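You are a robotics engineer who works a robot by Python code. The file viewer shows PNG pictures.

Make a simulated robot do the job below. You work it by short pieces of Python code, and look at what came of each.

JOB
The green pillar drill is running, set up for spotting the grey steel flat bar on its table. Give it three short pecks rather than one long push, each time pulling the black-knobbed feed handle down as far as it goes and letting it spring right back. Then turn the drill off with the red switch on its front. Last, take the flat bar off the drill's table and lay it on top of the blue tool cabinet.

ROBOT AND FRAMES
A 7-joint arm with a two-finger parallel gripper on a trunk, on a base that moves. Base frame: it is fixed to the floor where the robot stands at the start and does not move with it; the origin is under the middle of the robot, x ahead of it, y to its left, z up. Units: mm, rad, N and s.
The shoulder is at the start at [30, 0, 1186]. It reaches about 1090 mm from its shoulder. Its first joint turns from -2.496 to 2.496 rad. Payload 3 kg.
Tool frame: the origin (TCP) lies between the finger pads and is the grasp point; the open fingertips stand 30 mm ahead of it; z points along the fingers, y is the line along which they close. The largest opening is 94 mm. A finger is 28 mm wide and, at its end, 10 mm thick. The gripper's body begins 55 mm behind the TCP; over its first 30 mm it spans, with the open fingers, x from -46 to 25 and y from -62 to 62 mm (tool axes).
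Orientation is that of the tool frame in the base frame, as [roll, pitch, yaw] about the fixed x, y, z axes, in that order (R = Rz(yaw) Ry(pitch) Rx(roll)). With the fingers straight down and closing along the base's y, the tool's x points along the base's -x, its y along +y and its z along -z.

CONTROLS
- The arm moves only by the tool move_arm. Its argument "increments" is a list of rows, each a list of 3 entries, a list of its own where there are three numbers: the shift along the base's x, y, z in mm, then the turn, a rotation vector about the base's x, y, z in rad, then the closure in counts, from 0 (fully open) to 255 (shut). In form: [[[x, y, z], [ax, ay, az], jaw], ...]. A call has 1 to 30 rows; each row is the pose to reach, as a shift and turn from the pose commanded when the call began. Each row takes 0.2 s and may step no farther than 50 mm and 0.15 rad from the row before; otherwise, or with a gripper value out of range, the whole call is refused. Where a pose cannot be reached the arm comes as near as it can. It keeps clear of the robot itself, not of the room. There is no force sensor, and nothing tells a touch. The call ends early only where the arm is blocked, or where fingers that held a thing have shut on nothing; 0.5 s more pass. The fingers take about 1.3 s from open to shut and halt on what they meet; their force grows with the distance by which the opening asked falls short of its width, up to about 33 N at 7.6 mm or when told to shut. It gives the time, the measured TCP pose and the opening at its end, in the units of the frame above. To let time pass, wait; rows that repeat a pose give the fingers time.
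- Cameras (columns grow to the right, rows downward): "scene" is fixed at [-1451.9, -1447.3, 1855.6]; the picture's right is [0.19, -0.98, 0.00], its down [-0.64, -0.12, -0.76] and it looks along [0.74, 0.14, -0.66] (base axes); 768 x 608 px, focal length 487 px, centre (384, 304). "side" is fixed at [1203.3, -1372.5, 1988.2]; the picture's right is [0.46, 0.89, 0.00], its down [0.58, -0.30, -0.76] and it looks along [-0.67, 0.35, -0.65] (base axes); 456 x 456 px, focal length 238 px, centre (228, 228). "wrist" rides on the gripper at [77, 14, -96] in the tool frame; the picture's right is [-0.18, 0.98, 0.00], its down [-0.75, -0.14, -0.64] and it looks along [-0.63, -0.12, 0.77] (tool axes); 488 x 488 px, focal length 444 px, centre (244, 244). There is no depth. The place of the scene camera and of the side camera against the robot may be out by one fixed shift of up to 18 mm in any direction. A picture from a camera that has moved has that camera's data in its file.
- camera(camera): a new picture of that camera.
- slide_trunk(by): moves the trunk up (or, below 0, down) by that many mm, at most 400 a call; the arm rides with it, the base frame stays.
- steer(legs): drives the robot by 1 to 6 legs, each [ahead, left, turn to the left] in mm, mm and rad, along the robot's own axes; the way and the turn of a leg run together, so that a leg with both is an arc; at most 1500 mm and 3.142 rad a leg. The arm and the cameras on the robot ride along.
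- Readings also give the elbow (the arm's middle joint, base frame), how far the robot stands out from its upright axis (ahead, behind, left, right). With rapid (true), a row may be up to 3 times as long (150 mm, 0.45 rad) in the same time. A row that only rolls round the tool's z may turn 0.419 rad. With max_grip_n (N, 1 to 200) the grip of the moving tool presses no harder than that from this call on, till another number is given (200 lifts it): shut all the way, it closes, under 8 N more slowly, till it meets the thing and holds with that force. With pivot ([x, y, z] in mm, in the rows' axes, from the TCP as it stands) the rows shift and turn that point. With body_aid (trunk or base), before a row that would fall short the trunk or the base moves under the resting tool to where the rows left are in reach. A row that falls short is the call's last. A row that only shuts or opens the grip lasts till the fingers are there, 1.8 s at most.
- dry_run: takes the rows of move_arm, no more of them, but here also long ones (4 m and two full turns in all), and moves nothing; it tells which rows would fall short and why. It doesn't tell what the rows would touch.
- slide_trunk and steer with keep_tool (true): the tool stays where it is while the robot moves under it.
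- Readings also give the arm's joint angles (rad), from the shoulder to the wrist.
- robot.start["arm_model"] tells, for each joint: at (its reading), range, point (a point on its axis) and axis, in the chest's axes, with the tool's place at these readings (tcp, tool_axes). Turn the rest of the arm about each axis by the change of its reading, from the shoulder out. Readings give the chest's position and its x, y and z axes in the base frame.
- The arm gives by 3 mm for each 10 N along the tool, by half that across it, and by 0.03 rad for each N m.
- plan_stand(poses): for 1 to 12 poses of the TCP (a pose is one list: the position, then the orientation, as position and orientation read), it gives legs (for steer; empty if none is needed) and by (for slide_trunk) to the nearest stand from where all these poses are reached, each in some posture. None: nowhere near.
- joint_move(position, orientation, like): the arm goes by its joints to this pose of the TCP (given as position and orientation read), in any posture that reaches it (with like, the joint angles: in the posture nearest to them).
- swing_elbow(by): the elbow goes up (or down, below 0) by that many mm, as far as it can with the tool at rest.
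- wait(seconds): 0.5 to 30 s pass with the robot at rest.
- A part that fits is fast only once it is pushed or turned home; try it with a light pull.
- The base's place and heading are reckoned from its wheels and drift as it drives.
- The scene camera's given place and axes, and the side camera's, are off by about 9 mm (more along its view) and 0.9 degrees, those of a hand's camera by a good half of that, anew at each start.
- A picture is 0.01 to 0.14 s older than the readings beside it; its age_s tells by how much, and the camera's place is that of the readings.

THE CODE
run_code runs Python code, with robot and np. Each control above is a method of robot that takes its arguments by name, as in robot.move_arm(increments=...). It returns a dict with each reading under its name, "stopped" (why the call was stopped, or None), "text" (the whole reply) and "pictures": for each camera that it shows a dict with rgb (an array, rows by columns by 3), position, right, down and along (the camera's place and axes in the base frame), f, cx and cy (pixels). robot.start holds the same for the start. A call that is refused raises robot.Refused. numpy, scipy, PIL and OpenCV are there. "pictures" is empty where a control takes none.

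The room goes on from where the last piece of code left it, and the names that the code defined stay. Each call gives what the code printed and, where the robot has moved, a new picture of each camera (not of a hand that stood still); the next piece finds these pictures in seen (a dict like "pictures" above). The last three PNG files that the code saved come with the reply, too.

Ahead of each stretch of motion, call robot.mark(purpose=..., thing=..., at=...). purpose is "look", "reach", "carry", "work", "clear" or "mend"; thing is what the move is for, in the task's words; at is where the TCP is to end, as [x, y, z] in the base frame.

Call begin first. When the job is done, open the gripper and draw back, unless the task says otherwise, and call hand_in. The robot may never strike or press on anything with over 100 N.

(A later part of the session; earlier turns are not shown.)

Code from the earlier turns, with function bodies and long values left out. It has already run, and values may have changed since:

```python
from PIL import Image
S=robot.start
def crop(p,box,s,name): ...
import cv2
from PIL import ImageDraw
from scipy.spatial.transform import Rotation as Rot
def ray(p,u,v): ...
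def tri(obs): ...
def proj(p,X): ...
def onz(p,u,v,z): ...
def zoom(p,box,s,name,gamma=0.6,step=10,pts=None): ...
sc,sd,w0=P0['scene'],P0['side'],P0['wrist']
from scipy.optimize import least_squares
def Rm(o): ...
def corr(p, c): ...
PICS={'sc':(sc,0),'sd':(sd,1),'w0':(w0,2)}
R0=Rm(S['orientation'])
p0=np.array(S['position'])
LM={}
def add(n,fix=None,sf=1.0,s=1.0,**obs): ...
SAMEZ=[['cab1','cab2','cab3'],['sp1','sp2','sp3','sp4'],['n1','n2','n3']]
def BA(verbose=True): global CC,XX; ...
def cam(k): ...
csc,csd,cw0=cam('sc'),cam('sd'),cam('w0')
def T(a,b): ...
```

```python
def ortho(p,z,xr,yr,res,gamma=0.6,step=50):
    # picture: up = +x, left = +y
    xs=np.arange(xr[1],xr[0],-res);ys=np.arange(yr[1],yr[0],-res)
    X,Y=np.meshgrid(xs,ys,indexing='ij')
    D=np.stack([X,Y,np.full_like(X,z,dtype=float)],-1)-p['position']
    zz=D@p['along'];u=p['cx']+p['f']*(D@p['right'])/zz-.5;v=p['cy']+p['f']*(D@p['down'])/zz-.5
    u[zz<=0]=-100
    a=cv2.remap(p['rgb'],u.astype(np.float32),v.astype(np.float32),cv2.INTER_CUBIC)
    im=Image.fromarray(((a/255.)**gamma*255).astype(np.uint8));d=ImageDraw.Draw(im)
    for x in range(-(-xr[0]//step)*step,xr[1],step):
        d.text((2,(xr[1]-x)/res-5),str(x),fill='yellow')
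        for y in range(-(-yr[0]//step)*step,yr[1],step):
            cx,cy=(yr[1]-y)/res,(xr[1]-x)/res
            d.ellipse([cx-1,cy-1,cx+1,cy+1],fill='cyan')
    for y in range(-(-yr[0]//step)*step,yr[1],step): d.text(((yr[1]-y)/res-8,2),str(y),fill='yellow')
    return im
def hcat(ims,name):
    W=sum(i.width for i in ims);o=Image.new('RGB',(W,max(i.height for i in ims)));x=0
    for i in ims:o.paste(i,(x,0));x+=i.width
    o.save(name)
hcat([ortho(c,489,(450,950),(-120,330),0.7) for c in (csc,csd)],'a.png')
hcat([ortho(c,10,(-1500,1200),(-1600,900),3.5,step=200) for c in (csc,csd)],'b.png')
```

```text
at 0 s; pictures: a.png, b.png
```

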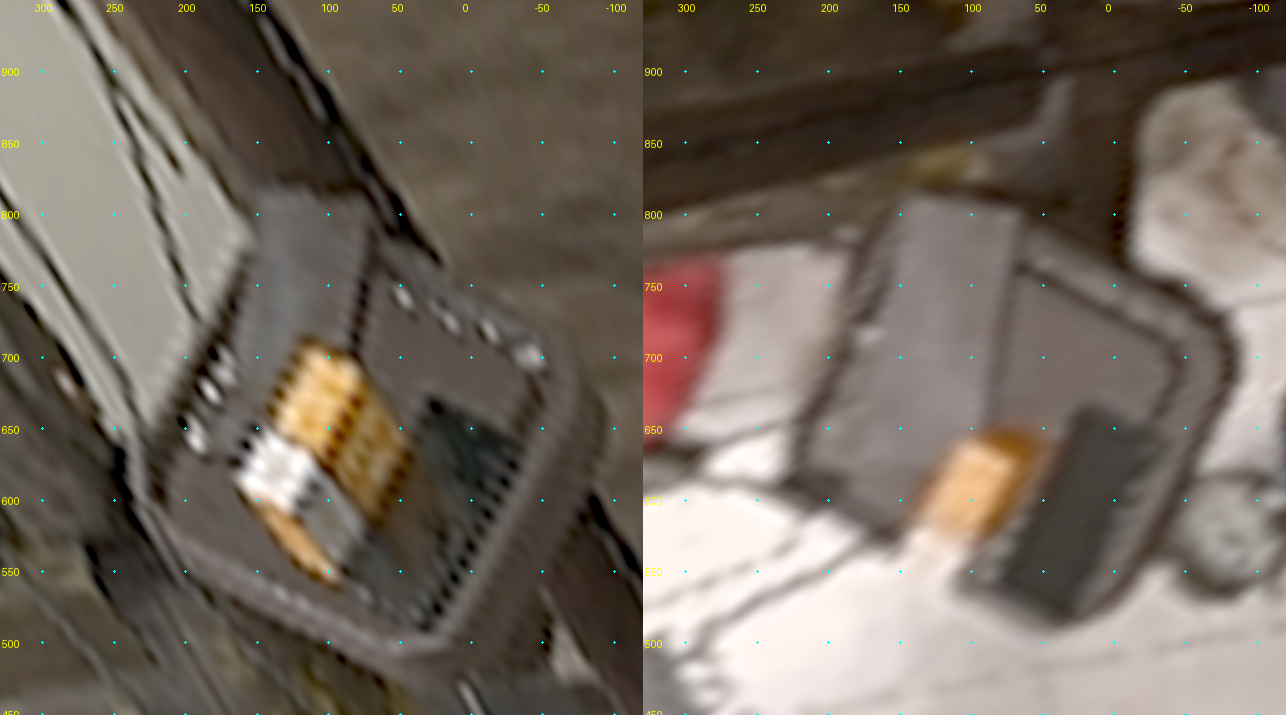

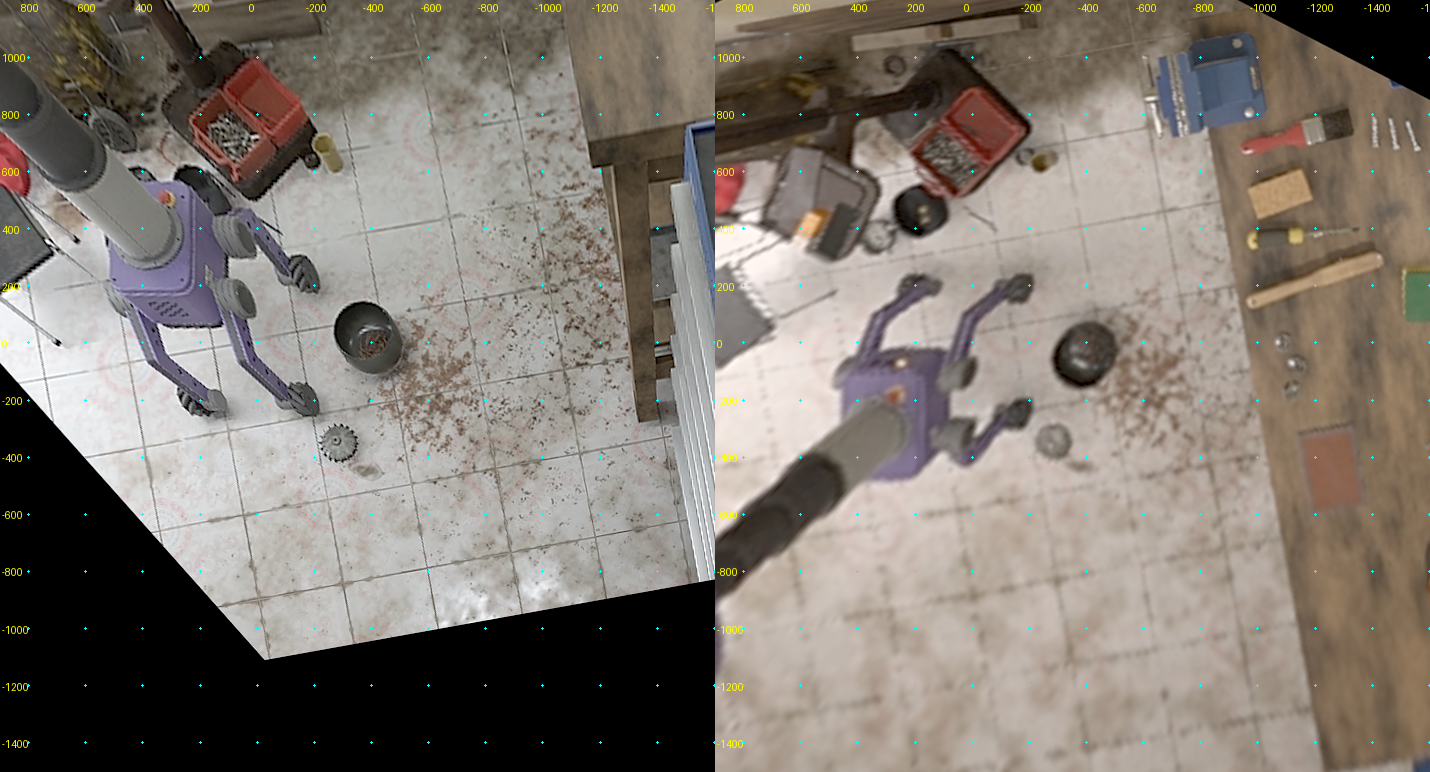

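```python
psi=np.radians(12.7)
eb=np.array([np.cos(psi),np.sin(psi),0]);el=np.array([-np.sin(psi),np.cos(psi),0]);ez=np.array([0,0,1.])
O=np.array([630,91.3,0.])
def D(X): X=np.array(X)-O; return np.array([X@eb,X@el,X[2]]).round(1)
def W(b,l,z): return O+b*eb+l*el+z*ez
def onpl(p,u,v,X0,n):
    o,d=ray(p,u,v);return o+d*((X0-o)@n)/(d@n)
for n,uv in [('bit tip',(179.7,203.3)),('chuck bottom',(175.5,189)),('chuck top',(171.8,178)),('quill',(170,172)),('btn',(154.5,149.5)),('head bottom front',(163,166)),('column',(191,200)),('column',(208,262))]:
    X=onpl(csc,*uv,O,el);print(n,X.round(),D(X))
for n in 'A B C hub'.split(): print(n,D(XX[n]))
AM=S['arm_model']
qa=np.array(AM['at']);ax=np.array(AM['axis']);pt=np.array(AM['point']);qr=np.array(AM['range'])
print(S['text'])
print(robot.dry_run.__doc__, robot.move_arm.__doc__)
```

```text
bit tip [693. 105. 569.] [ 64.4  -0.  568.7]
chuck bottom [697. 106. 652.] [ 68.7  -0.  652. ]
chuck top [695. 106. 717.] [ 66.2  -0.  716.8]
quill [696. 106. 750.] [ 67.6  -0.  749.9]
btn [605.  86. 911.] [-26.1   0.  910.8]
head bottom front [638.  93. 810.] [  8.2  -0.  810.1]
column [854. 142. 500.] [229.6  -0.  500.4]
column [830. 136.  77.] [204.5  -0.   76.9]
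A [  65.6 -141.2 1001.1]
B [  42.3 -143.   730.7]
C [ 284.4 -140.7  844.9]
hub [ 124.3 -100.7  858. ]
time_s: 0.0
position: [654.8, 40.1, 1132.2]
orientation: [-3.141, -0.001, -3.141]
opening: 93.9
joint angles: [-0.096, 0.337, 0.028, 0.26, -0.033, 0.361, 0.065]
elbow: [468.8, 28.6, 1506.8]
trunk travel left (down, up): [-278.0, 112.0]
robot x, y, heading: [-0.7, -1.1, -0.003]
stands out: [710.0, 298.0, 250.0, 269.0]
chest position: [3.9, 1.4, 1270.3]
chest axes: [[1.0, 0.0, -0.003], [0.0, 1.0, -0.0008], [0.003, 0.0008, 1.0]]
None None
at 0 s; pictures: none, as the robot has not moved
```

```python
Ls=68.2
def Ry(a): c,s=np.cos(a),np.sin(a);return np.array([[c,0,s],[0,1,0],[-s,0,c]])
def Rx(a): c,s=np.cos(a),np.sin(a);return np.array([[1,0,0],[0,c,-s],[0,s,c]])
def Rz(a): c,s=np.cos(a),np.sin(a);return np.array([[c,-s,0],[s,c,0],[0,0,1]])
def FK(q,chest,head=0.):
    R=Rz(head);p=np.array(chest,float)+R@[26.1,-1.0,1.2];R=R@Rz(-q[0]);P=[]
    for rot,n in ((Ry(q[1]),3),(Rx(q[2]),2),(Ry(q[3]),4)):
        for i in range(n): P.append(p);R=R@rot;p=p+R[:,2]*Ls
    P.append(p);R=R@Rz(q[4]);p=p+R[:,2]*61.2
    for i in range(3): P.append(p);R=R@Ry(q[5]);p=p+R[:,2]*(Ls if i<2 else 60)
    P.append(p);R=R@Rz(q[6]);p=p+R[:,2]*135
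    return p,R,np.array(P)
p,R,P=FK(qa,[0,0,0]);print(p,R.T.round(3),P[[2,4,8,9,12,13]].round(1))
print(FK(S['joint angles'],S['chest position'])[0])
def IK(pos,Rt,q0,chest,head=0.,w=0.3):
    def r(q):
        p,R,_=FK(q,chest,head)
        return np.r_[p-pos,Rot.from_matrix(R@Rt.T).as_rotvec()*300,(q-q0)*w*np.array([1,3,2,4,1,3,1])]
    o=least_squares(r,np.clip(q0,qr[:,0]+1e-4,qr[:,1]-1e-4),bounds=(qr[:,0],qr[:,1]))
    return o.x,np.linalg.norm(o.fun[:3]),np.linalg.norm(o.fun[3:6])/300
HUB=W(130.8,-141.6,859)
def rad(th): return -np.sin(th)*eb+np.cos(th)*ez
def hpose(th,dl,out=10.,spl=np.radians(20),Rk=156.):
    r=rad(th);sp=np.radians(15)
    pos=HUB+Rk*r+out*(np.cos(sp)*r-np.sin(sp)*el)
    z=-(np.cos(spl)*r-np.sin(spl)*el);y=np.cos(spl)*el+np.sin(spl)*r
    R=np.array([np.cross(y,z),y,z]).T@Ry(dl)
    return pos,R
for dz in (-150,-270):
    q=np.array(S['joint angles']);ch=np.array(S['chest position'])+[0,0,dz]
    print('trunk',dz)
    for th in range(25,181,15):
        pos,R=hpose(np.radians(th),np.radians(20))
        q,e1,e2=IK(pos,R,q,ch);print(th,pos.round(),R[:,2].round(2),q.round(2),round(e1,1),round(e2,3))
```

```text
[ 647.80513135   37.88222003 -135.14420183] [[-1.     0.    -0.002]
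 [ 0.     1.    -0.   ]
 [ 0.002 -0.    -1.   ]] [[ 91.    5.2 118.8]
 [206.2  14.4 191.2]
 [463.6  26.  234.8]
 [523.9  29.9 203.1]
 [647.3  37.9  59.9]
 [647.5  37.9  -0.1]]
[ 653.17581596   39.0492525  1136.21912342]
trunk -150
25 [ 721.  -36. 1009.] [-0.01  0.33 -0.94] [ 0.14  0.44  0.03  0.08  0.31  0.53 -0.57] 0.0 0.0
40 [685. -44. 986.] [ 0.23  0.38 -0.9 ] [ 0.06  0.34  0.16  0.27  0.36  0.31 -0.94] 0.0 0.0
55 [657. -50. 954.] [ 0.44  0.43 -0.79] [-0.05  0.31  0.39  0.36  0.44  0.18 -1.45] 0.0 0.0
70 [637. -55. 916.] [ 0.62  0.47 -0.62] [-0.15  0.32  0.63  0.39  0.75  0.15 -2.22] 0.0 0.0
85 [628. -57. 873.] [ 0.76  0.5  -0.42] [-0.1   0.39  0.63  0.4   1.28  0.27 -2.9 ] 0.0 0.0
100 [630. -56. 830.] [ 0.84  0.52 -0.18] [-0.25  0.52  0.62  0.34  1.55  0.46 -3.  ] 0.0 0.0
115 [643. -54. 789.] [0.85 0.52 0.06] [-0.24  0.65  0.46  0.29  2.02  0.61 -3.  ] 1.8 0.007
130 [666. -49. 753.] [0.8  0.51 0.31] [-0.01  0.65  0.3   0.27  2.11  0.61 -3.  ] 52.4 0.177
145 [697. -41. 723.] [0.7  0.49 0.53] [ 0.03  0.65  0.24  0.26  2.22  0.63 -3.  ] 106.1 0.335
160 [734. -33. 703.] [0.54 0.45 0.71] [ 0.    0.65  0.21  0.26  2.38  0.66 -3.  ] 158.5 0.478
175 [775. -24. 694.] [0.34 0.41 0.85] [-0.03  0.65  0.18  0.26  2.55  0.68 -3.  ] 204.9 0.616
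trunk -270
25 [ 721.  -36. 1009.] [-0.01  0.33 -0.94] [ 0.16  0.44  0.02 -0.03  0.34  0.67 -0.43] 0.0 0.0
40 [685. -44. 986.] [ 0.23  0.38 -0.9 ] [ 0.06  0.29  0.14  0.24  0.29  0.39 -0.79] 0.0 0.0
55 [657. -50. 954.] [ 0.44  0.43 -0.79] [ 0.02  0.24  0.3   0.36  0.3   0.23 -1.15] 0.0 0.0
70 [637. -55. 916.] [ 0.62  0.47 -0.62] [-0.04  0.22  0.58  0.42  0.24  0.12 -1.62] 0.0 0.0
85 [628. -57. 873.] [ 0.76  0.5  -0.42] [ 0.06  0.28  0.63  0.46  1.08  0.16 -2.76] 0.0 0.0
100 [630. -56. 830.] [ 0.84  0.52 -0.18] [ 0.    0.37  0.63  0.42  1.25  0.33 -3.  ] 7.0 0.035
115 [643. -54. 789.] [0.85 0.52 0.06] [-0.26  0.51  0.63  0.33  1.58  0.54 -3.  ] 11.4 0.037
130 [666. -49. 753.] [0.8  0.51 0.31] [-0.31  0.64  0.49  0.28  2.11  0.67 -3.  ] 0.0 0.0
145 [697. -41. 723.] [0.7  0.49 0.53] [-0.08  0.65  0.3   0.25  2.27  0.68 -3.  ] 41.7 0.142
160 [734. -33. 703.] [0.54 0.45 0.71] [ 0.    0.65  0.21  0.23  2.4   0.68 -3.  ] 89.5 0.298
175 [775. -24. 694.] [0.34 0.41 0.85] [ 0.02  0.65  0.16  0.21  2.52  0.68 -3.  ] 134.4 0.455
at 0 s; pictures: none, as the robot has not moved
```

```python
rd=np.radians
def dl_of(th): return rd(np.interp(np.degrees(th),[25,115,180],[-35,25,85]))
def HP(thd,out=8.,spl=17): return hpose(rd(thd),dl_of(rd(thd)),out,rd(spl))
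for dz in (-200,-270):
    q=np.array([0.2,.2,0,.55,0,-.4,0]);ch=np.array(S['chest position'])+[0,0,dz]
    print('trunk',dz)
    for th in range(25,181,15):
        pos,R=HP(th)
        q,e1,e2=IK(pos,R,q,ch);
        body=np.array([D(pos+R@[x,62,z]) for x in (-46,25) for z in (-55,-85)])
        print(th,pos.round(),R[:,2].round(2),q.round(2),round(e1,1),round(e2,3),body[[0,2]].round().tolist())
```

```text
trunk -200
25 [ 722.  -35. 1007.] [ 0.78  0.42 -0.47] [ 0.39  0.28 -0.12  0.43 -1.04 -0.28  0.95] 0.0 0.0 [[31.0, -105.0, 1088.0], [-6.0, -93.0, 1028.0]]
40 [687. -43. 984.] [ 0.8   0.45 -0.39] [ 0.43  0.28 -0.1   0.48 -0.95 -0.34  0.66] 0.0 0.0 [[-15.0, -105.0, 1061.0], [-45.0, -96.0, 998.0]]
55 [658. -50. 953.] [ 0.82  0.47 -0.32] [ 0.47  0.31 -0.1   0.5  -0.91 -0.4   0.41] 0.0 0.0 [[-52.0, -103.0, 1024.0], [-77.0, -98.0, 958.0]]
70 [639. -54. 915.] [ 0.84  0.49 -0.24] [ 0.52  0.35 -0.1   0.51 -0.9  -0.46  0.2 ] 0.0 0.0 [[-79.0, -102.0, 979.0], [-98.0, -100.0, 910.0]]
85 [630. -56. 873.] [ 0.85  0.49 -0.17] [ 0.56  0.4  -0.1   0.49 -0.9  -0.5   0.02] 0.0 0.0 [[-94.0, -99.0, 930.0], [-106.0, -101.0, 860.0]]
100 [632. -56. 831.] [ 0.87  0.49 -0.09] [ 0.59  0.46 -0.1   0.46 -0.9  -0.52 -0.11] 0.0 0.0 [[-97.0, -96.0, 878.0], [-103.0, -102.0, 808.0]]
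115 [644. -53. 790.] [ 0.88  0.47 -0.02] [ 0.59  0.53 -0.09  0.41 -0.89 -0.54 -0.2 ] 0.0 0.0 [[-88.0, -93.0, 829.0], [-87.0, -102.0, 758.0]]
130 [667. -48. 754.] [ 0.9   0.44 -0.  ] [ 0.54  0.57 -0.08  0.37 -0.83 -0.53 -0.24] 0.0 0.0 [[-64.0, -88.0, 787.0], [-61.0, -102.0, 718.0]]
145 [698. -41. 725.] [0.92 0.39 0.02] [ 0.47  0.61 -0.07  0.31 -0.73 -0.51 -0.24] 0.0 0.0 [[-30.0, -83.0, 754.0], [-26.0, -100.0, 685.0]]
160 [735. -32. 705.] [0.94 0.33 0.04] [ 0.22  0.65  0.04  0.27 -0.63 -0.5  -0.18] 3.0 0.007 [[11.0, -78.0, 730.0], [16.0, -98.0, 662.0]]
175 [775. -23. 696.] [0.96 0.27 0.07] [ 0.16  0.65  0.03  0.25 -0.47 -0.47 -0.18] 20.7 0.049 [[56.0, -74.0, 718.0], [62.0, -94.0, 650.0]]
trunk -270
25 [ 722.  -35. 1007.] [ 0.78  0.42 -0.47] [ 0.42  0.23 -0.15  0.43 -1.16 -0.27  1.18] 0.0 0.0 [[31.0, -105.0, 1088.0], [-6.0, -93.0, 1028.0]]
40 [687. -43. 984.] [ 0.8   0.45 -0.39] [ 0.44  0.23 -0.13  0.48 -1.02 -0.33  0.84] 0.0 0.0 [[-15.0, -105.0, 1061.0], [-45.0, -96.0, 998.0]]
55 [658. -50. 953.] [ 0.82  0.47 -0.32] [ 0.48  0.25 -0.12  0.51 -0.95 -0.39  0.57] 0.0 0.0 [[-52.0, -103.0, 1024.0], [-77.0, -98.0, 958.0]]
70 [639. -54. 915.] [ 0.84  0.49 -0.24] [ 0.52  0.29 -0.12  0.53 -0.91 -0.45  0.32] 0.0 0.0 [[-79.0, -102.0, 979.0], [-98.0, -100.0, 910.0]]
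85 [630. -56. 873.] [ 0.85  0.49 -0.17] [ 0.55  0.34 -0.12  0.53 -0.88 -0.5   0.12] 0.0 0.0 [[-94.0, -99.0, 930.0], [-106.0, -101.0, 860.0]]
100 [632. -56. 831.] [ 0.87  0.49 -0.09] [ 0.57  0.39 -0.12  0.5  -0.86 -0.53 -0.04] 0.0 0.0 [[-97.0, -96.0, 878.0], [-103.0, -102.0, 808.0]]
115 [644. -53. 790.] [ 0.88  0.47 -0.02] [ 0.58  0.45 -0.12  0.47 -0.84 -0.55 -0.16] 0.0 0.0 [[-88.0, -93.0, 829.0], [-87.0, -102.0, 758.0]]
130 [667. -48. 754.] [ 0.9   0.44 -0.  ] [ 0.54  0.5  -0.11  0.43 -0.77 -0.54 -0.22] 0.0 0.0 [[-64.0, -88.0, 787.0], [-61.0, -102.0, 718.0]]
145 [698. -41. 725.] [0.92 0.39 0.02] [ 0.48  0.54 -0.1   0.38 -0.68 -0.53 -0.25] 0.0 0.0 [[-30.0, -83.0, 754.0], [-26.0, -100.0, 685.0]]
160 [735. -32. 705.] [0.94 0.33 0.04] [ 0.4   0.57 -0.09  0.33 -0.57 -0.51 -0.25] 0.0 0.0 [[11.0, -78.0, 730.0], [16.0, -98.0, 662.0]]
175 [775. -23. 696.] [0.96 0.27 0.07] [ 0.32  0.61 -0.07  0.28 -0.45 -0.48 -0.24] 0.0 0.0 [[56.0, -74.0, 718.0], [62.0, -94.0, 650.0]]
at 0 s; pictures: none, as the robot has not moved
```

```python
from scipy.spatial.transform import Slerp
cur=dict(S)
CMD=[np.array(S['position'],float),Rm(S['orientation'])]
def rows_from(poses,base=None):
    p0,R0=base or CMD
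    return [[(np.array(p)-p0).round(2).tolist(),Rot.from_matrix(R@R0.T).as_rotvec().round(4).tolist(),int(round(j))] for p,R,j in poses]
def slerp(Ra,Rb,t): return Rot.from_rotvec(Rot.from_matrix(Rb@Ra.T).as_rotvec()*t).as_matrix()@Ra
def ss(t): t=np.clip(t,0,1);return t*t*(3-2*t)
def jaw(mm): return 255*(1-mm/94.)
pg,Rg=HP(24.7)
pre=pg-Rg[:,2]*105
print(pre,D(pre))
e=Rot.from_matrix(Rg@R0.T).as_euler('ZYZ');print(e)
def Rdir(head,pitch,roll=0.):
    # tool z pitched from straight down towards 'head'; roll about tool z
    return Rz(head)@Ry(-pitch)@np.diag([-1.,1,-1])@Rz(roll)
def hpr(R):
    z=R[:,2];h=np.arctan2(z[1],z[0]);pt_=np.arccos(-z[2]);M=Rdir(h,pt_).T@R
    return h,pt_,np.arctan2(M[1,0],M[0,0])
h1,pt1,r1=hpr(Rg);print(np.degrees([h1,pt1,r1]))
poses=[];N=14
for i in range(1,N+1):
    t=i/N
    p=(1-t)**2*p0+2*t*(1-t)*np.array([620,-60,1130])+t*t*pre
    k=ss((t-0.55)/0.45)
    poses.append((p,Rdir(rd(-3)*ss(t/0.5)*(1-k)+h1*k,pt1*min(1,t/0.8),r1*k),jaw(94-34*t)))
q=np.array(S['joint angles'])
for p,R,j in poses:
    q,e1,e2=IK(p,R,q,S['chest position']);print(p.round(),q.round(2),round(e1,1),D(p+R@[0,50,30]))
print(robot.dry_run(increments=rows_from(poses))['text'])
```

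```text
[ 641.06485382  -79.2579363  1057.30866918] [ -26.7 -168.8 1057.3]
[-2.64451555  1.08035983  2.83480541]
[28.463285   61.83519319 17.53556114]
[ 650.   26. 1132.] [-0.08  0.32  0.03  0.3  -0.05  0.29  0.06] 0.0 [  19.3  -19.8 1101.7]
[ 646.   13. 1130.] [-0.06  0.29  0.03  0.35 -0.07  0.22  0.06] 0.0 [  15.5  -32.4 1100.7]
[ 642.    1. 1128.] [-0.03  0.28  0.03  0.39 -0.09  0.16  0.08] 0.0 [  12.6  -44.4 1099.3]
[ 639.  -11. 1125.] [-0.    0.26  0.02  0.42 -0.1   0.09  0.09] 0.0 [  10.3  -55.8 1097.4]
[ 637.  -21. 1122.] [ 0.03  0.26  0.    0.46 -0.1   0.02  0.1 ] 0.0 [   8.6  -66.5 1095.1]
[ 635.  -31. 1117.] [ 0.06  0.25 -0.01  0.48 -0.09 -0.04  0.1 ] 0.0 [   7.4  -76.5 1092.2]
[ 634.  -40. 1112.] [ 0.08  0.25 -0.02  0.51 -0.07 -0.11  0.09] 0.0 [   6.6  -85.7 1088.9]
[ 633.  -48. 1107.] [ 0.1   0.26 -0.02  0.53 -0.08 -0.18  0.07] 0.0 [   6.2  -93.9 1085.2]
[ 633.  -55. 1100.] [ 0.15  0.27 -0.01  0.55 -0.17 -0.25  0.08] 0.0 [   4.9  -99.8 1082.1]
[ 634.  -62. 1093.] [ 0.22  0.29  0.01  0.55 -0.35 -0.3   0.1 ] 0.0 [   2.4 -103.4 1079.8]
[ 635.  -67. 1085.] [ 0.32  0.32  0.01  0.55 -0.57 -0.35  0.15] 0.0 [  -1.2 -105.8 1077.7]
[ 636.  -72. 1077.] [ 0.39  0.34 -0.    0.52 -0.78 -0.35  0.27] 0.0 [  -5.3 -108.  1072.7]
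[ 638.  -76. 1067.] [ 0.44  0.35 -0.02  0.5  -0.93 -0.34  0.39] 0.0 [  -7.8 -110.7 1065.6]
[ 641.  -79. 1057.] [ 0.47  0.37 -0.02  0.48 -0.98 -0.34  0.44] 0.0 [  -7.4 -113.8 1056.4]
every row is in reach
at 2 s; pictures: scene, wrist, side
```

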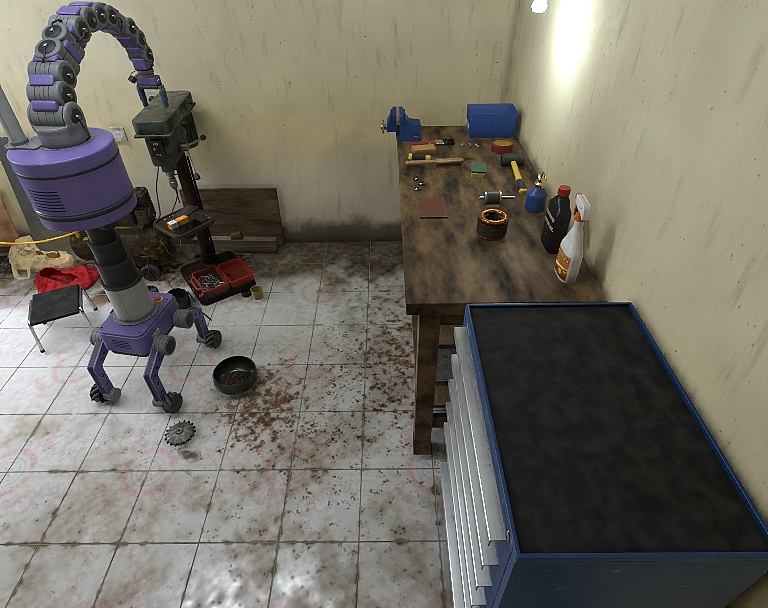

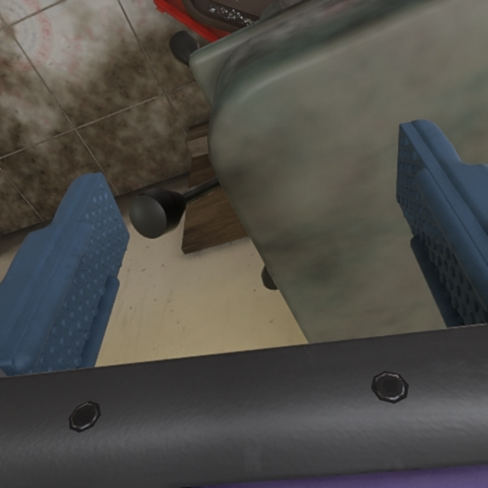

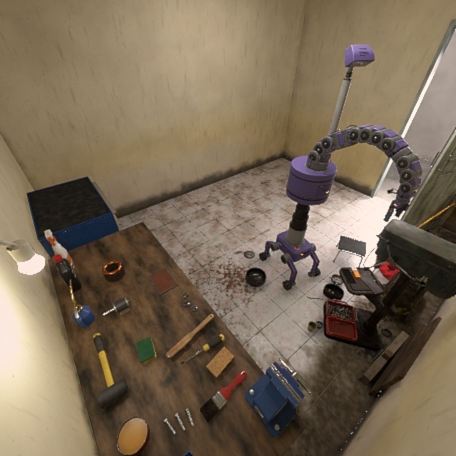

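```python
JAW=[0.]
def dens(poses,ds=45.,da=0.14,base=None):
    out=[];p,R=base or CMD;j=JAW[0]
    for p2,R2,j2 in poses:
        p2=np.array(p2,float)
        n=max(1,int(np.ceil(max(np.linalg.norm(p2-p)/ds,Rot.from_matrix(R2@R.T).magnitude()/da)-1e-6)))
        for i in range(1,n+1): out.append((p+(p2-p)*i/n,slerp(R,R2,i/n),j+(j2-j)*i/n))
        p,R,j=p2,R2,j2
    return out
def status(r):
    global cur
    cur=r
    print('t',r['time_s'],'stopped',r['stopped'],'pos',r['position'],'open',r['opening'],'q',r['joint angles'],'trunk',r['trunk travel left (down, up)'])
def go(poses,**kw):
    poses=dens(poses,49.,0.148)
    r=robot.move_arm(increments=rows_from(poses),**kw)
    CMD[0],CMD[1]=np.array(poses[-1][0]),poses[-1][1];JAW[0]=poses[-1][2]
    status(r)
    ep=np.array(r['position'])-CMD[0];er=Rot.from_matrix(Rm(r['orientation'])@CMD[1].T).as_rotvec()
    print('   rows',len(poses),'err',ep.round(1),er.round(3))
    if r['stopped']: print(r['text']);sync(r)
    return r
def sync(r): CMD[0],CMD[1]=np.array(r['position'],float),Rm(r['orientation'])
robot.mark(purpose='reach',thing='black-knobbed feed handle',at=pg.round().tolist())
r=go(poses)
print(r['text'])
```

```text
t 5.5 stopped None pos [639.2, -81.8, 1057.4] open 60.6 q [0.454, 0.363, 0.005, 0.483, -1.012, -0.339, 0.415] trunk [-278.0, 112.0]
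   rows 14 err [-1.9 -2.5  0.1] [ 0.002 -0.001 -0.   ]
time_s: 5.5
position: [639.2, -81.8, 1057.4]
orientation: [2.625, 0.999, 3.045]
opening: 60.6
joint angles: [0.454, 0.363, 0.005, 0.483, -1.012, -0.339, 0.415]
elbow: [406.5, -186.6, 1392.5]
joints allow a turn about the tool's z of: [2.618, -3.84]
trunk travel left (down, up): [-278.0, 112.0]
robot x, y, heading: [-0.7, -1.1, -0.003]
stands out: [684.0, 299.0, 250.0, 269.0]
chest position: [3.7, -1.2, 1270.0]
chest axes: [[1.0, 0.0, -0.0026], [0.0, 1.0, 0.001], [0.0026, -0.001, 1.0]]
at 6 s; pictures: scene, wrist, side
```

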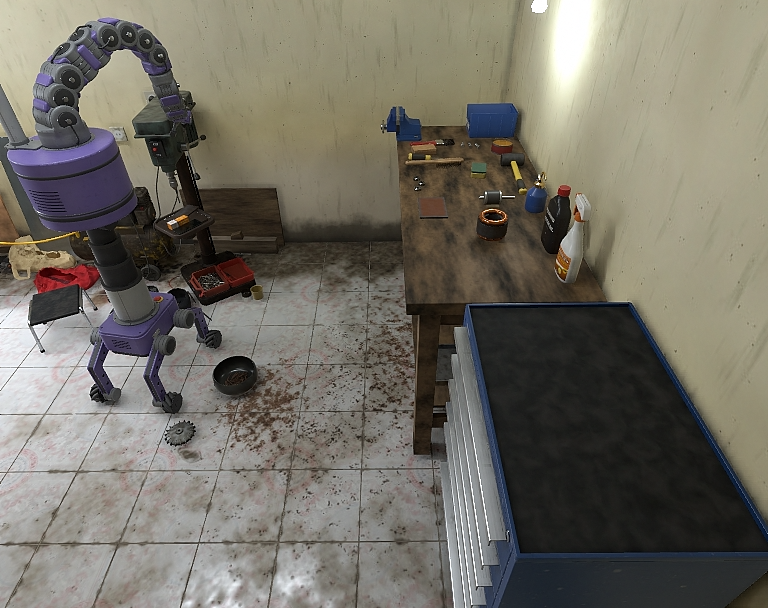

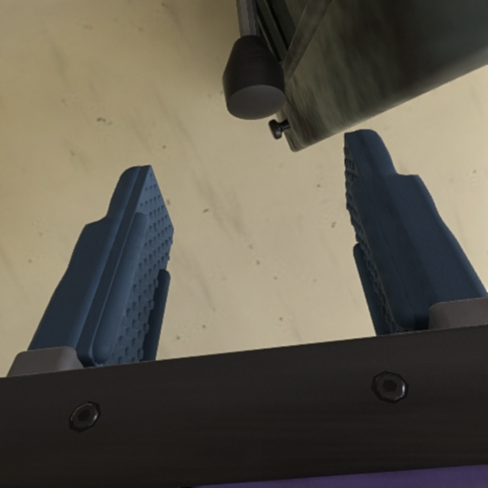

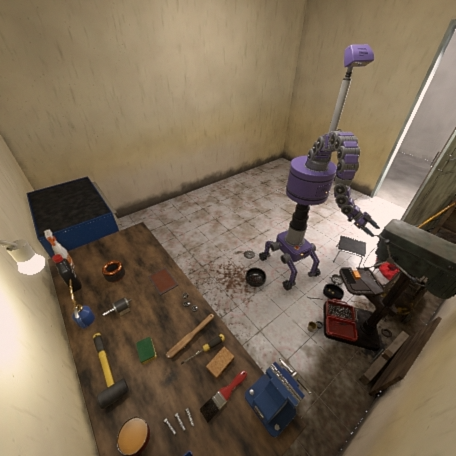

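```python
PICS['w1']=(seen['wrist'],2);cw1=cam('w1')
top=tri([(cw0,148,216),(cw1,255.5,102)]);neck=tri([(cw0,182,199),(cw1,249.5,42)])
print(top,neck,D(top[0]),D(neck[0]))
v=top[0]-neck[0];print(np.linalg.norm(v),v/np.linalg.norm(v)@np.array([eb,el,ez]).T)
print('dia',61/443.5*((top[0]-cw1['position'])@cw1['along']))
zoom(cw1,(180,0,380,180),5,'a.png',step=20,pts=[XX['A'],pg,W(478,-86.6,970)])
```

```text
(array([ 721.4,  -35.4, 1011. ]), [0.5, 0.5]) (array([732.2, -21.4, 981.8]), [1.5, 1.5]) [  61.3 -143.7 1011. ] [  74.9 -132.4  981.8]
34.136197796474114 [-0.39880305 -0.33053314  0.85539697]
dia 28.19190319609332
at 6 s; pictures: a.png
```

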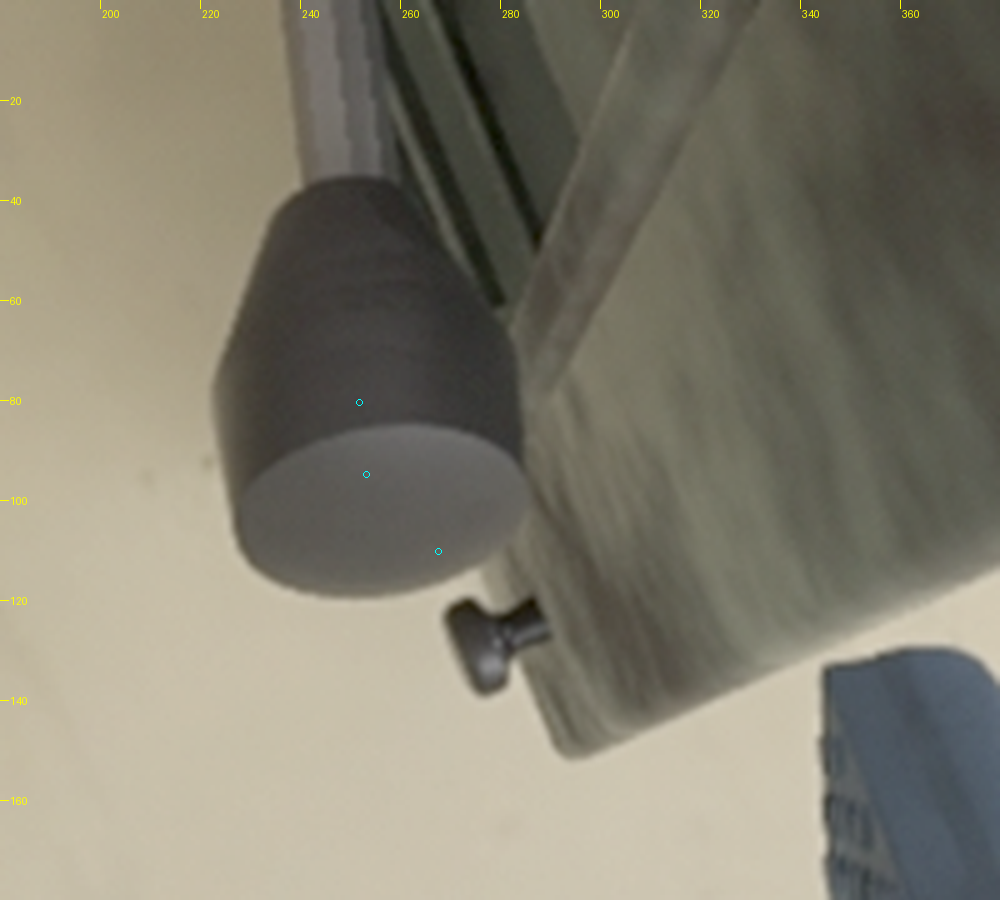

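```python
def HP(thd,out=3.,spl=17): return hpose(rd(thd),dl_of(rd(thd)),out,rd(spl))
pg,Rg=HP(24.7)
robot.mark(purpose='reach',thing='black-knobbed feed handle',at=pg.round().tolist())
r=robot.slide_trunk(by=-265,keep_tool=True);status(r);print(r['text'])
if r['stopped'] is None and np.linalg.norm(np.array(r['position'])-CMD[0])<8:
    arc=dens([(pg,Rg,JAW[0])]+[(*HP(t),JAW[0]) for t in np.arange(35,176,10)])
    print(robot.dry_run(increments=rows_from(arc))['text'])
```

```text
t 8.1 stopped None pos [638.9, -81.9, 1057.7] open 60.6 q [0.463, 0.342, -0.007, 0.49, -1.019, -0.335, 0.456] trunk [-255.0, 135.0]
time_s: 8.1
position: [638.9, -81.9, 1057.7]
orientation: [2.623, 0.999, 3.045]
opening: 60.6
joint angles: [0.463, 0.342, -0.007, 0.49, -1.019, -0.335, 0.456]
elbow: [402.4, -181.5, 1392.4]
out of reach, approached as far as the arm can: row 1
trunk travel left (down, up): [-255.0, 135.0]
robot x, y, heading: [-0.7, -1.1, -0.003]
stands out: [684.0, 299.0, 250.0, 269.0]
chest position: [2.9, -1.2, 1247.9]
chest axes: [[1.0, 0.0, -0.0025], [0.0, 1.0, 0.0008], [0.0025, -0.0008, 1.0]]
would fall short: row 11, 12, 13, 14, 15, 16, 17, 18 (row 11: joint 2 at its end (1 is at the shoulder); short by 13.0 mm and 0.035 rad; the last pose is in reach with the trunk moved by -200.0 mm; with body_aid the robot looks for a place from which the rows are in reach)
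at 8 s; pictures: scene, wrist, side
```

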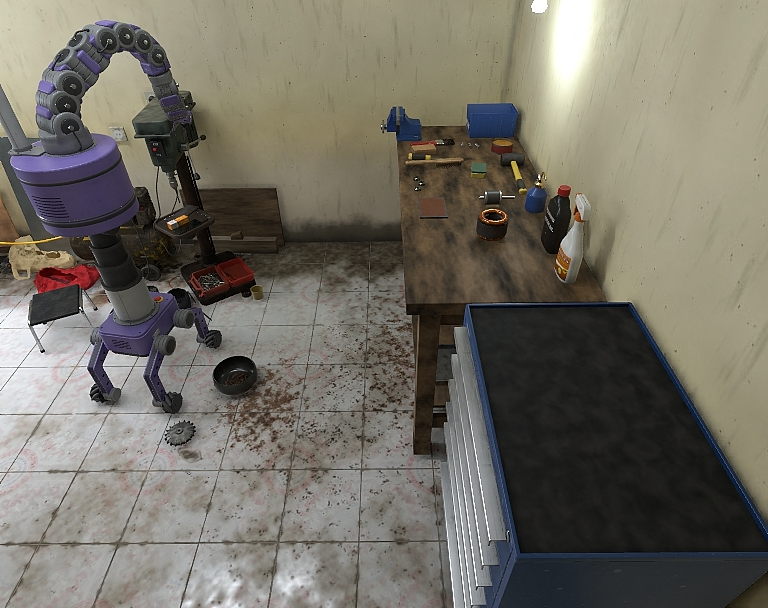

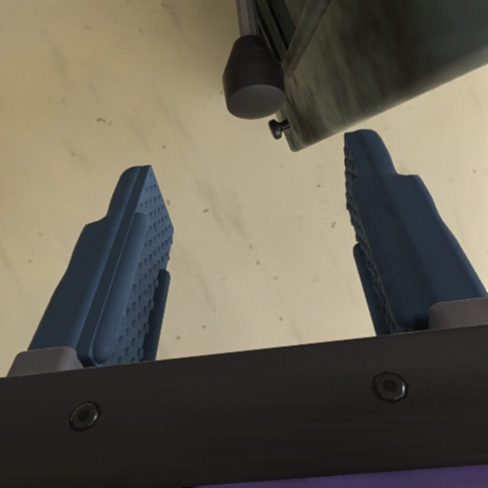

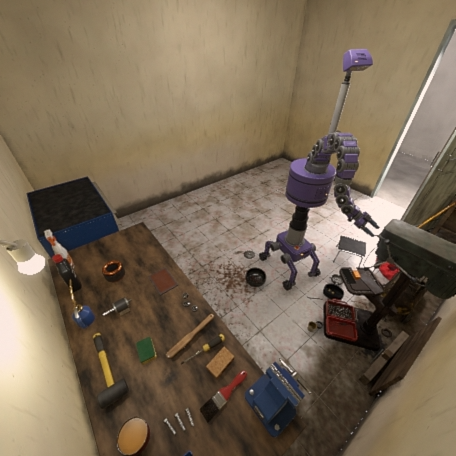

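```python
print(robot.dry_run(increments=[[[0,0,z],[0,0,0],int(JAW[0])] for z in range(40,241,40)])['text'])
r=robot.slide_trunk(by=-235,keep_tool=True);status(r);print(r['text'])
```

```text
every row is in reach
t 12.3 stopped None pos [640.1, -80.8, 1058.0] open 60.6 q [0.463, 0.342, -0.009, 0.492, -1.019, -0.335, 0.456] trunk [-255.0, 135.0]
time_s: 12.3
position: [640.1, -80.8, 1058.0]
orientation: [2.623, 0.999, 3.045]
opening: 60.6
joint angles: [0.463, 0.342, -0.009, 0.492, -1.019, -0.335, 0.456]
elbow: [399.9, -182.9, 1393.0]
out of reach, approached as far as the arm can: row 1
trunk travel left (down, up): [-255.0, 135.0]
robot x, y, heading: [-0.7, -1.1, -0.003]
stands out: [684.0, 299.0, 250.0, 269.0]
chest position: [2.9, -1.2, 1247.9]
chest axes: [[1.0, 0.0, -0.0025], [0.0, 1.0, 0.0008], [0.0025, -0.0008, 1.0]]
at 12 s; pictures: scene, wrist, side
```

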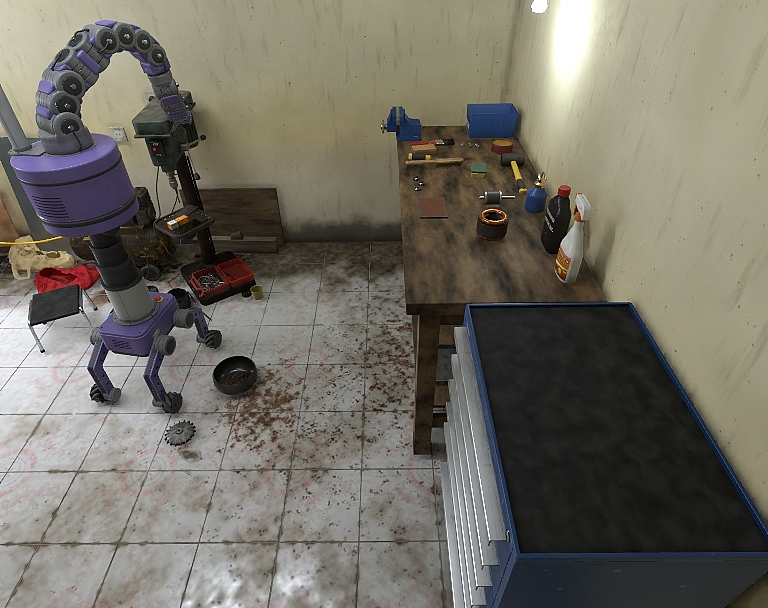

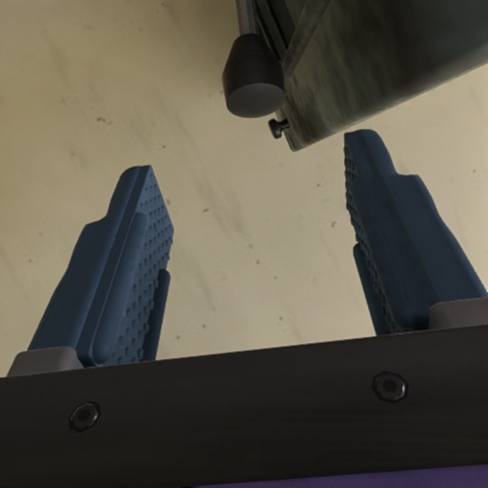

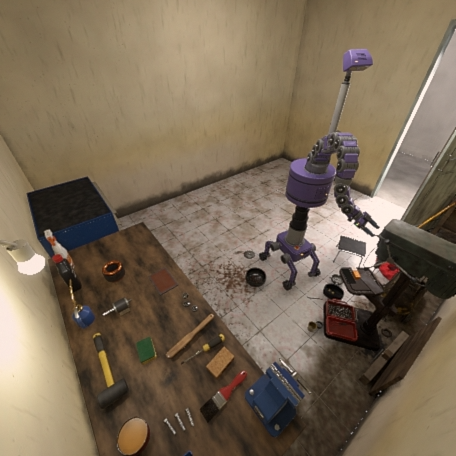

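```python
def eul(R): return Rot.from_matrix(R).as_euler('xyz').round(4).tolist()
def PL(p,R): return np.round(p,1).tolist()+eul(R)
for top_ in (100,130,160):
    print(top_,robot.plan_stand(poses=[PL(*HP(t)) for t in np.linspace(24.7,top_,5)])['text'])
```

```text
100 legs: []
by: 0.0
130 legs: []
by: -100.0
160 legs: []
by: -200.0
at 15 s; pictures: scene, wrist, side
```

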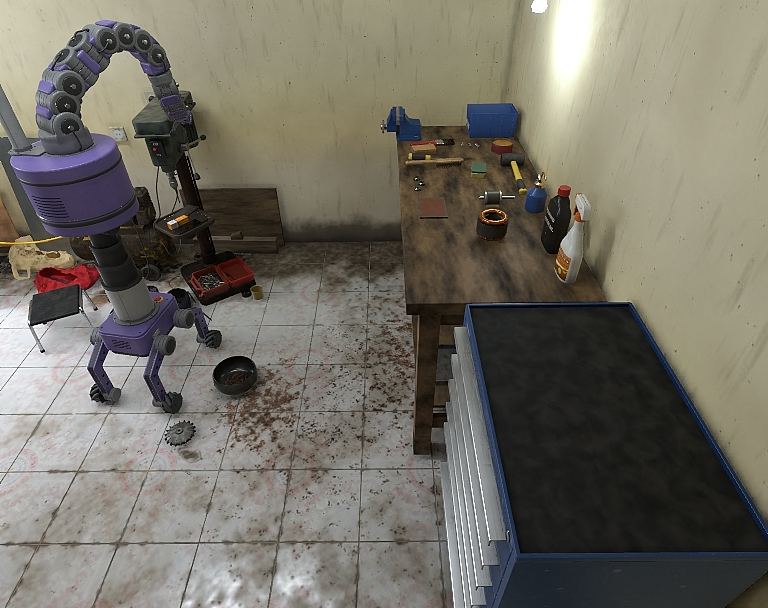

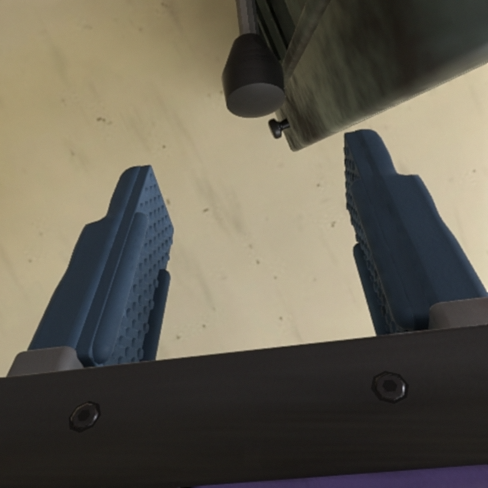

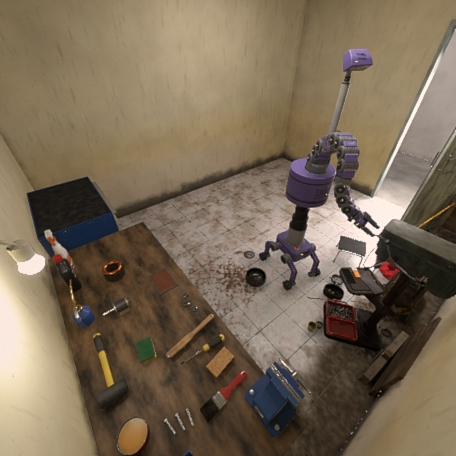

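```python
r=robot.slide_trunk(by=-100,keep_tool=True);status(r);print(r['text'])
```

```text
t 18.4 stopped None pos [639.7, -82.5, 1059.1] open 60.6 q [0.464, 0.34, -0.01, 0.492, -1.019, -0.335, 0.459] trunk [-255.0, 135.0]
time_s: 18.4
position: [639.7, -82.5, 1059.1]
orientation: [2.623, 0.999, 3.045]
opening: 60.6
joint angles: [0.464, 0.34, -0.01, 0.492, -1.019, -0.335, 0.459]
elbow: [398.6, -179.9, 1394.6]
out of reach, approached as far as the arm can: row 1
trunk travel left (down, up): [-255.0, 135.0]
robot x, y, heading: [-0.7, -1.1, -0.003]
stands out: [684.0, 299.0, 250.0, 269.0]
chest position: [2.9, -1.2, 1247.9]
chest axes: [[1.0, 0.0, -0.0025], [0.0, 1.0, 0.0008], [0.0025, -0.0008, 1.0]]
at 18 s; pictures: scene, wrist, side
```

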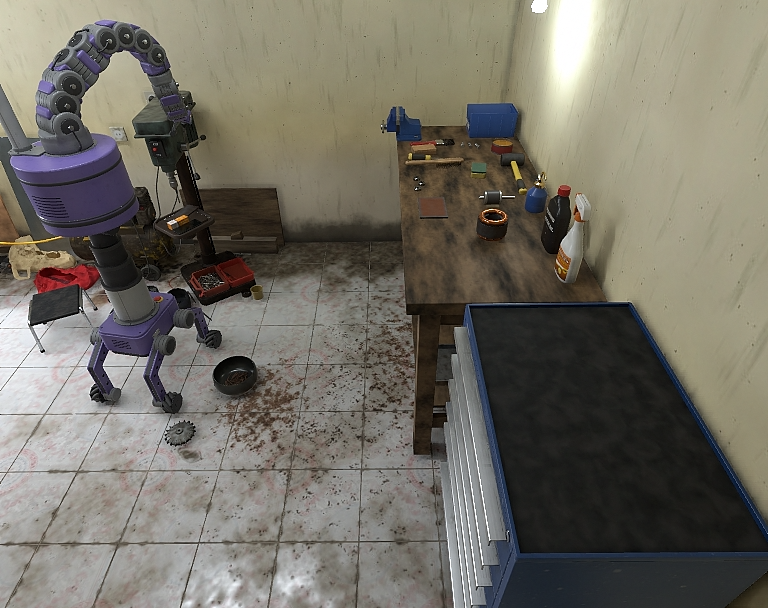

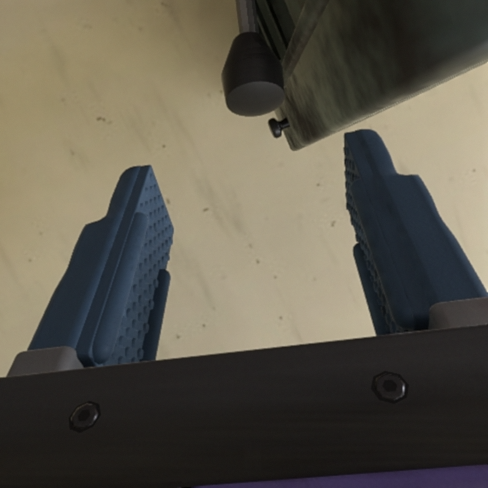

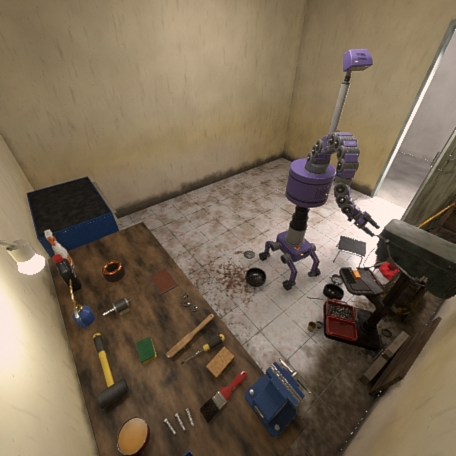

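```python
sync(cur)
p,R=CMD
for t in ([14,41,30],[-14,41,30],[14,50,12],[-14,50,12],[14,55,-50],[-14,55,-50],[25,62,-55],[-46,62,-55],[-46,70,-90],[95,30,-90]): print(t,D(p+R@t))
for dz in (-120,):
    q=np.array(cur['joint angles']);ch=np.array(cur['chest position'])+[0,0,dz]
    for th in range(25,181,15):
        pos,R=HP(th);q,e1,e2=IK(pos,R,q,ch);print(th,q.round(2),round(e1,1))
```

```text
[14, 41, 30] [ -15.6 -122.9 1044.2]
[-14, 41, 30] [  -1.2 -127.6 1067.8]
[14, 50, 12] [ -32.  -118.6 1055.1]
[-14, 50, 12] [ -17.6 -123.4 1078.6]
[14, 55, -50] [ -85.2 -128.9 1085.6]
[-14, 55, -50] [ -70.8 -133.6 1109.1]
[25, 62, -55] [ -96.  -121.5 1080.6]
[-46, 62, -55] [ -59.5 -133.6 1140.3]
[-46, 70, -90] [ -90.2 -134.4 1158.9]
[95, 30, -90] [-157.7 -148.7 1029.6]
25 [ 0.31  0.33 -0.03  0.43 -1.02 -0.27  0.76] 0.0
40 [ 0.36  0.34 -0.01  0.46 -0.97 -0.34  0.5 ] 0.0
55 [ 0.41  0.37 -0.    0.48 -0.97 -0.39  0.28] 0.0
70 [ 0.45  0.41  0.    0.48 -0.98 -0.44  0.1 ] 0.0
85 [ 0.48  0.47  0.    0.46 -1.   -0.48 -0.04] 0.0
100 [ 0.48  0.52  0.01  0.42 -1.   -0.51 -0.13] 0.0
115 [ 0.46  0.59  0.01  0.36 -0.96 -0.53 -0.17] 0.0
130 [ 0.41  0.63  0.01  0.31 -0.87 -0.52 -0.18] 0.0
145 [ 0.27  0.65  0.05  0.29 -0.74 -0.51 -0.18] 14.8
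160 [ 0.2   0.65  0.04  0.28 -0.59 -0.49 -0.2 ] 35.1
175 [ 0.14  0.65  0.03  0.26 -0.44 -0.46 -0.21] 52.8
at 18 s; pictures: none, as the robot has not moved
```

```python
robot.mark(purpose='reach',thing='black-knobbed feed handle',at=pg.round().tolist())
r=robot.slide_trunk(by=-130);status(r);print(r['text']);sync(r)
```

```text
t 21.0 stopped None pos [639.7, -80.8, 928.7] open 60.6 q [0.463, 0.344, -0.009, 0.49, -1.018, -0.337, 0.452] trunk [-125.0, 265.0]
time_s: 21.0
position: [639.7, -80.8, 928.7]
orientation: [2.623, 0.999, 3.045]
opening: 60.6
joint angles: [0.463, 0.344, -0.009, 0.49, -1.018, -0.337, 0.452]
elbow: [400.6, -183.3, 1261.7]
trunk travel left (down, up): [-125.0, 265.0]
robot x, y, heading: [-0.7, -1.1, -0.003]
stands out: [683.0, 299.0, 250.0, 269.0]
chest position: [2.5, -1.0, 1120.9]
chest axes: [[1.0, 0.0, -0.0026], [0.0, 1.0, 0.0009], [0.0026, -0.0009, 1.0]]
at 21 s; pictures: scene, wrist, side
```

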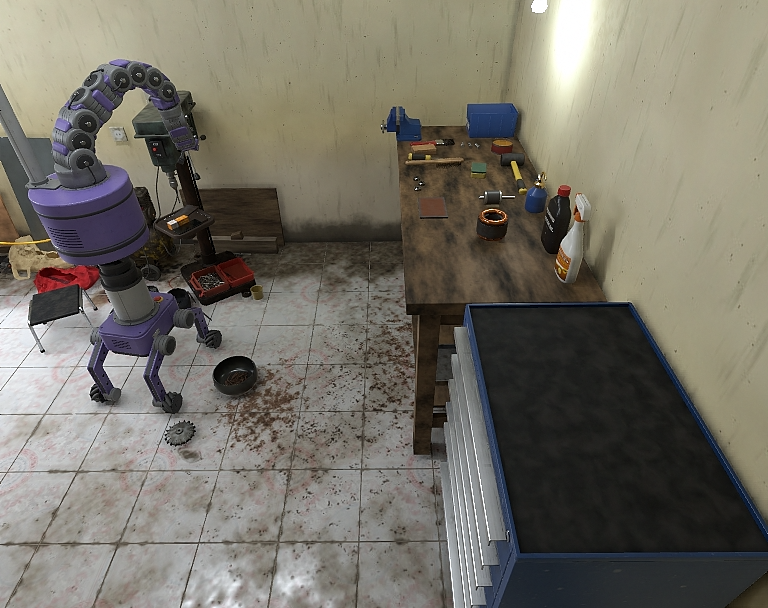

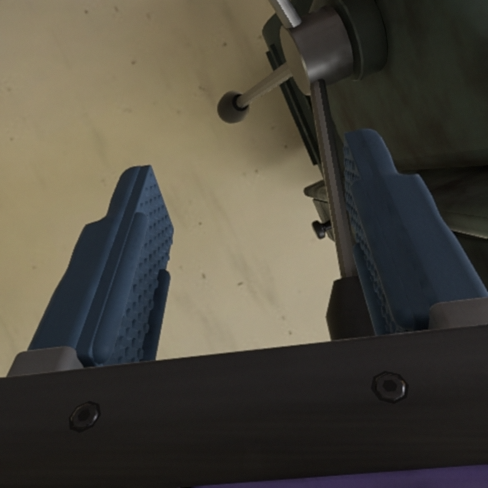

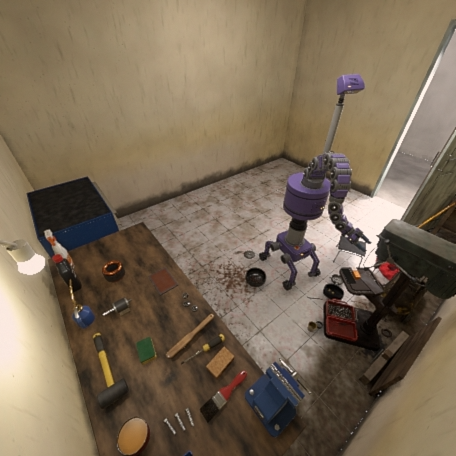

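```python
PICS['w2']=(seen['wrist'],2);cw2=cam('w2');SC_REST=seen['scene']
pts=[XX['C'],XX['A']]+[W(130.8,l,859) for l in (-141.6,-110,-100,-80)]+[W(130.8,-104,859)+20*rad(t) for t in np.arange(0,6.28,0.5)]
zoom(cw2,(200,0,400,160),5,'a.png',step=20,pts=pts)
zoom(cw2,(270,150,420,350),5,'b.png',step=20,pts=[XX['A'],neck[0]])
print(tri([(cw2,232.5,107),(cw0,275,274),(csd,413,280),(csc,203,137.3)]))
```

```text
(array([938. ,  15.7, 845. ]), [0.5, 3.2, 3.3, 2.2])
at 21 s; pictures: a.png, b.png
```

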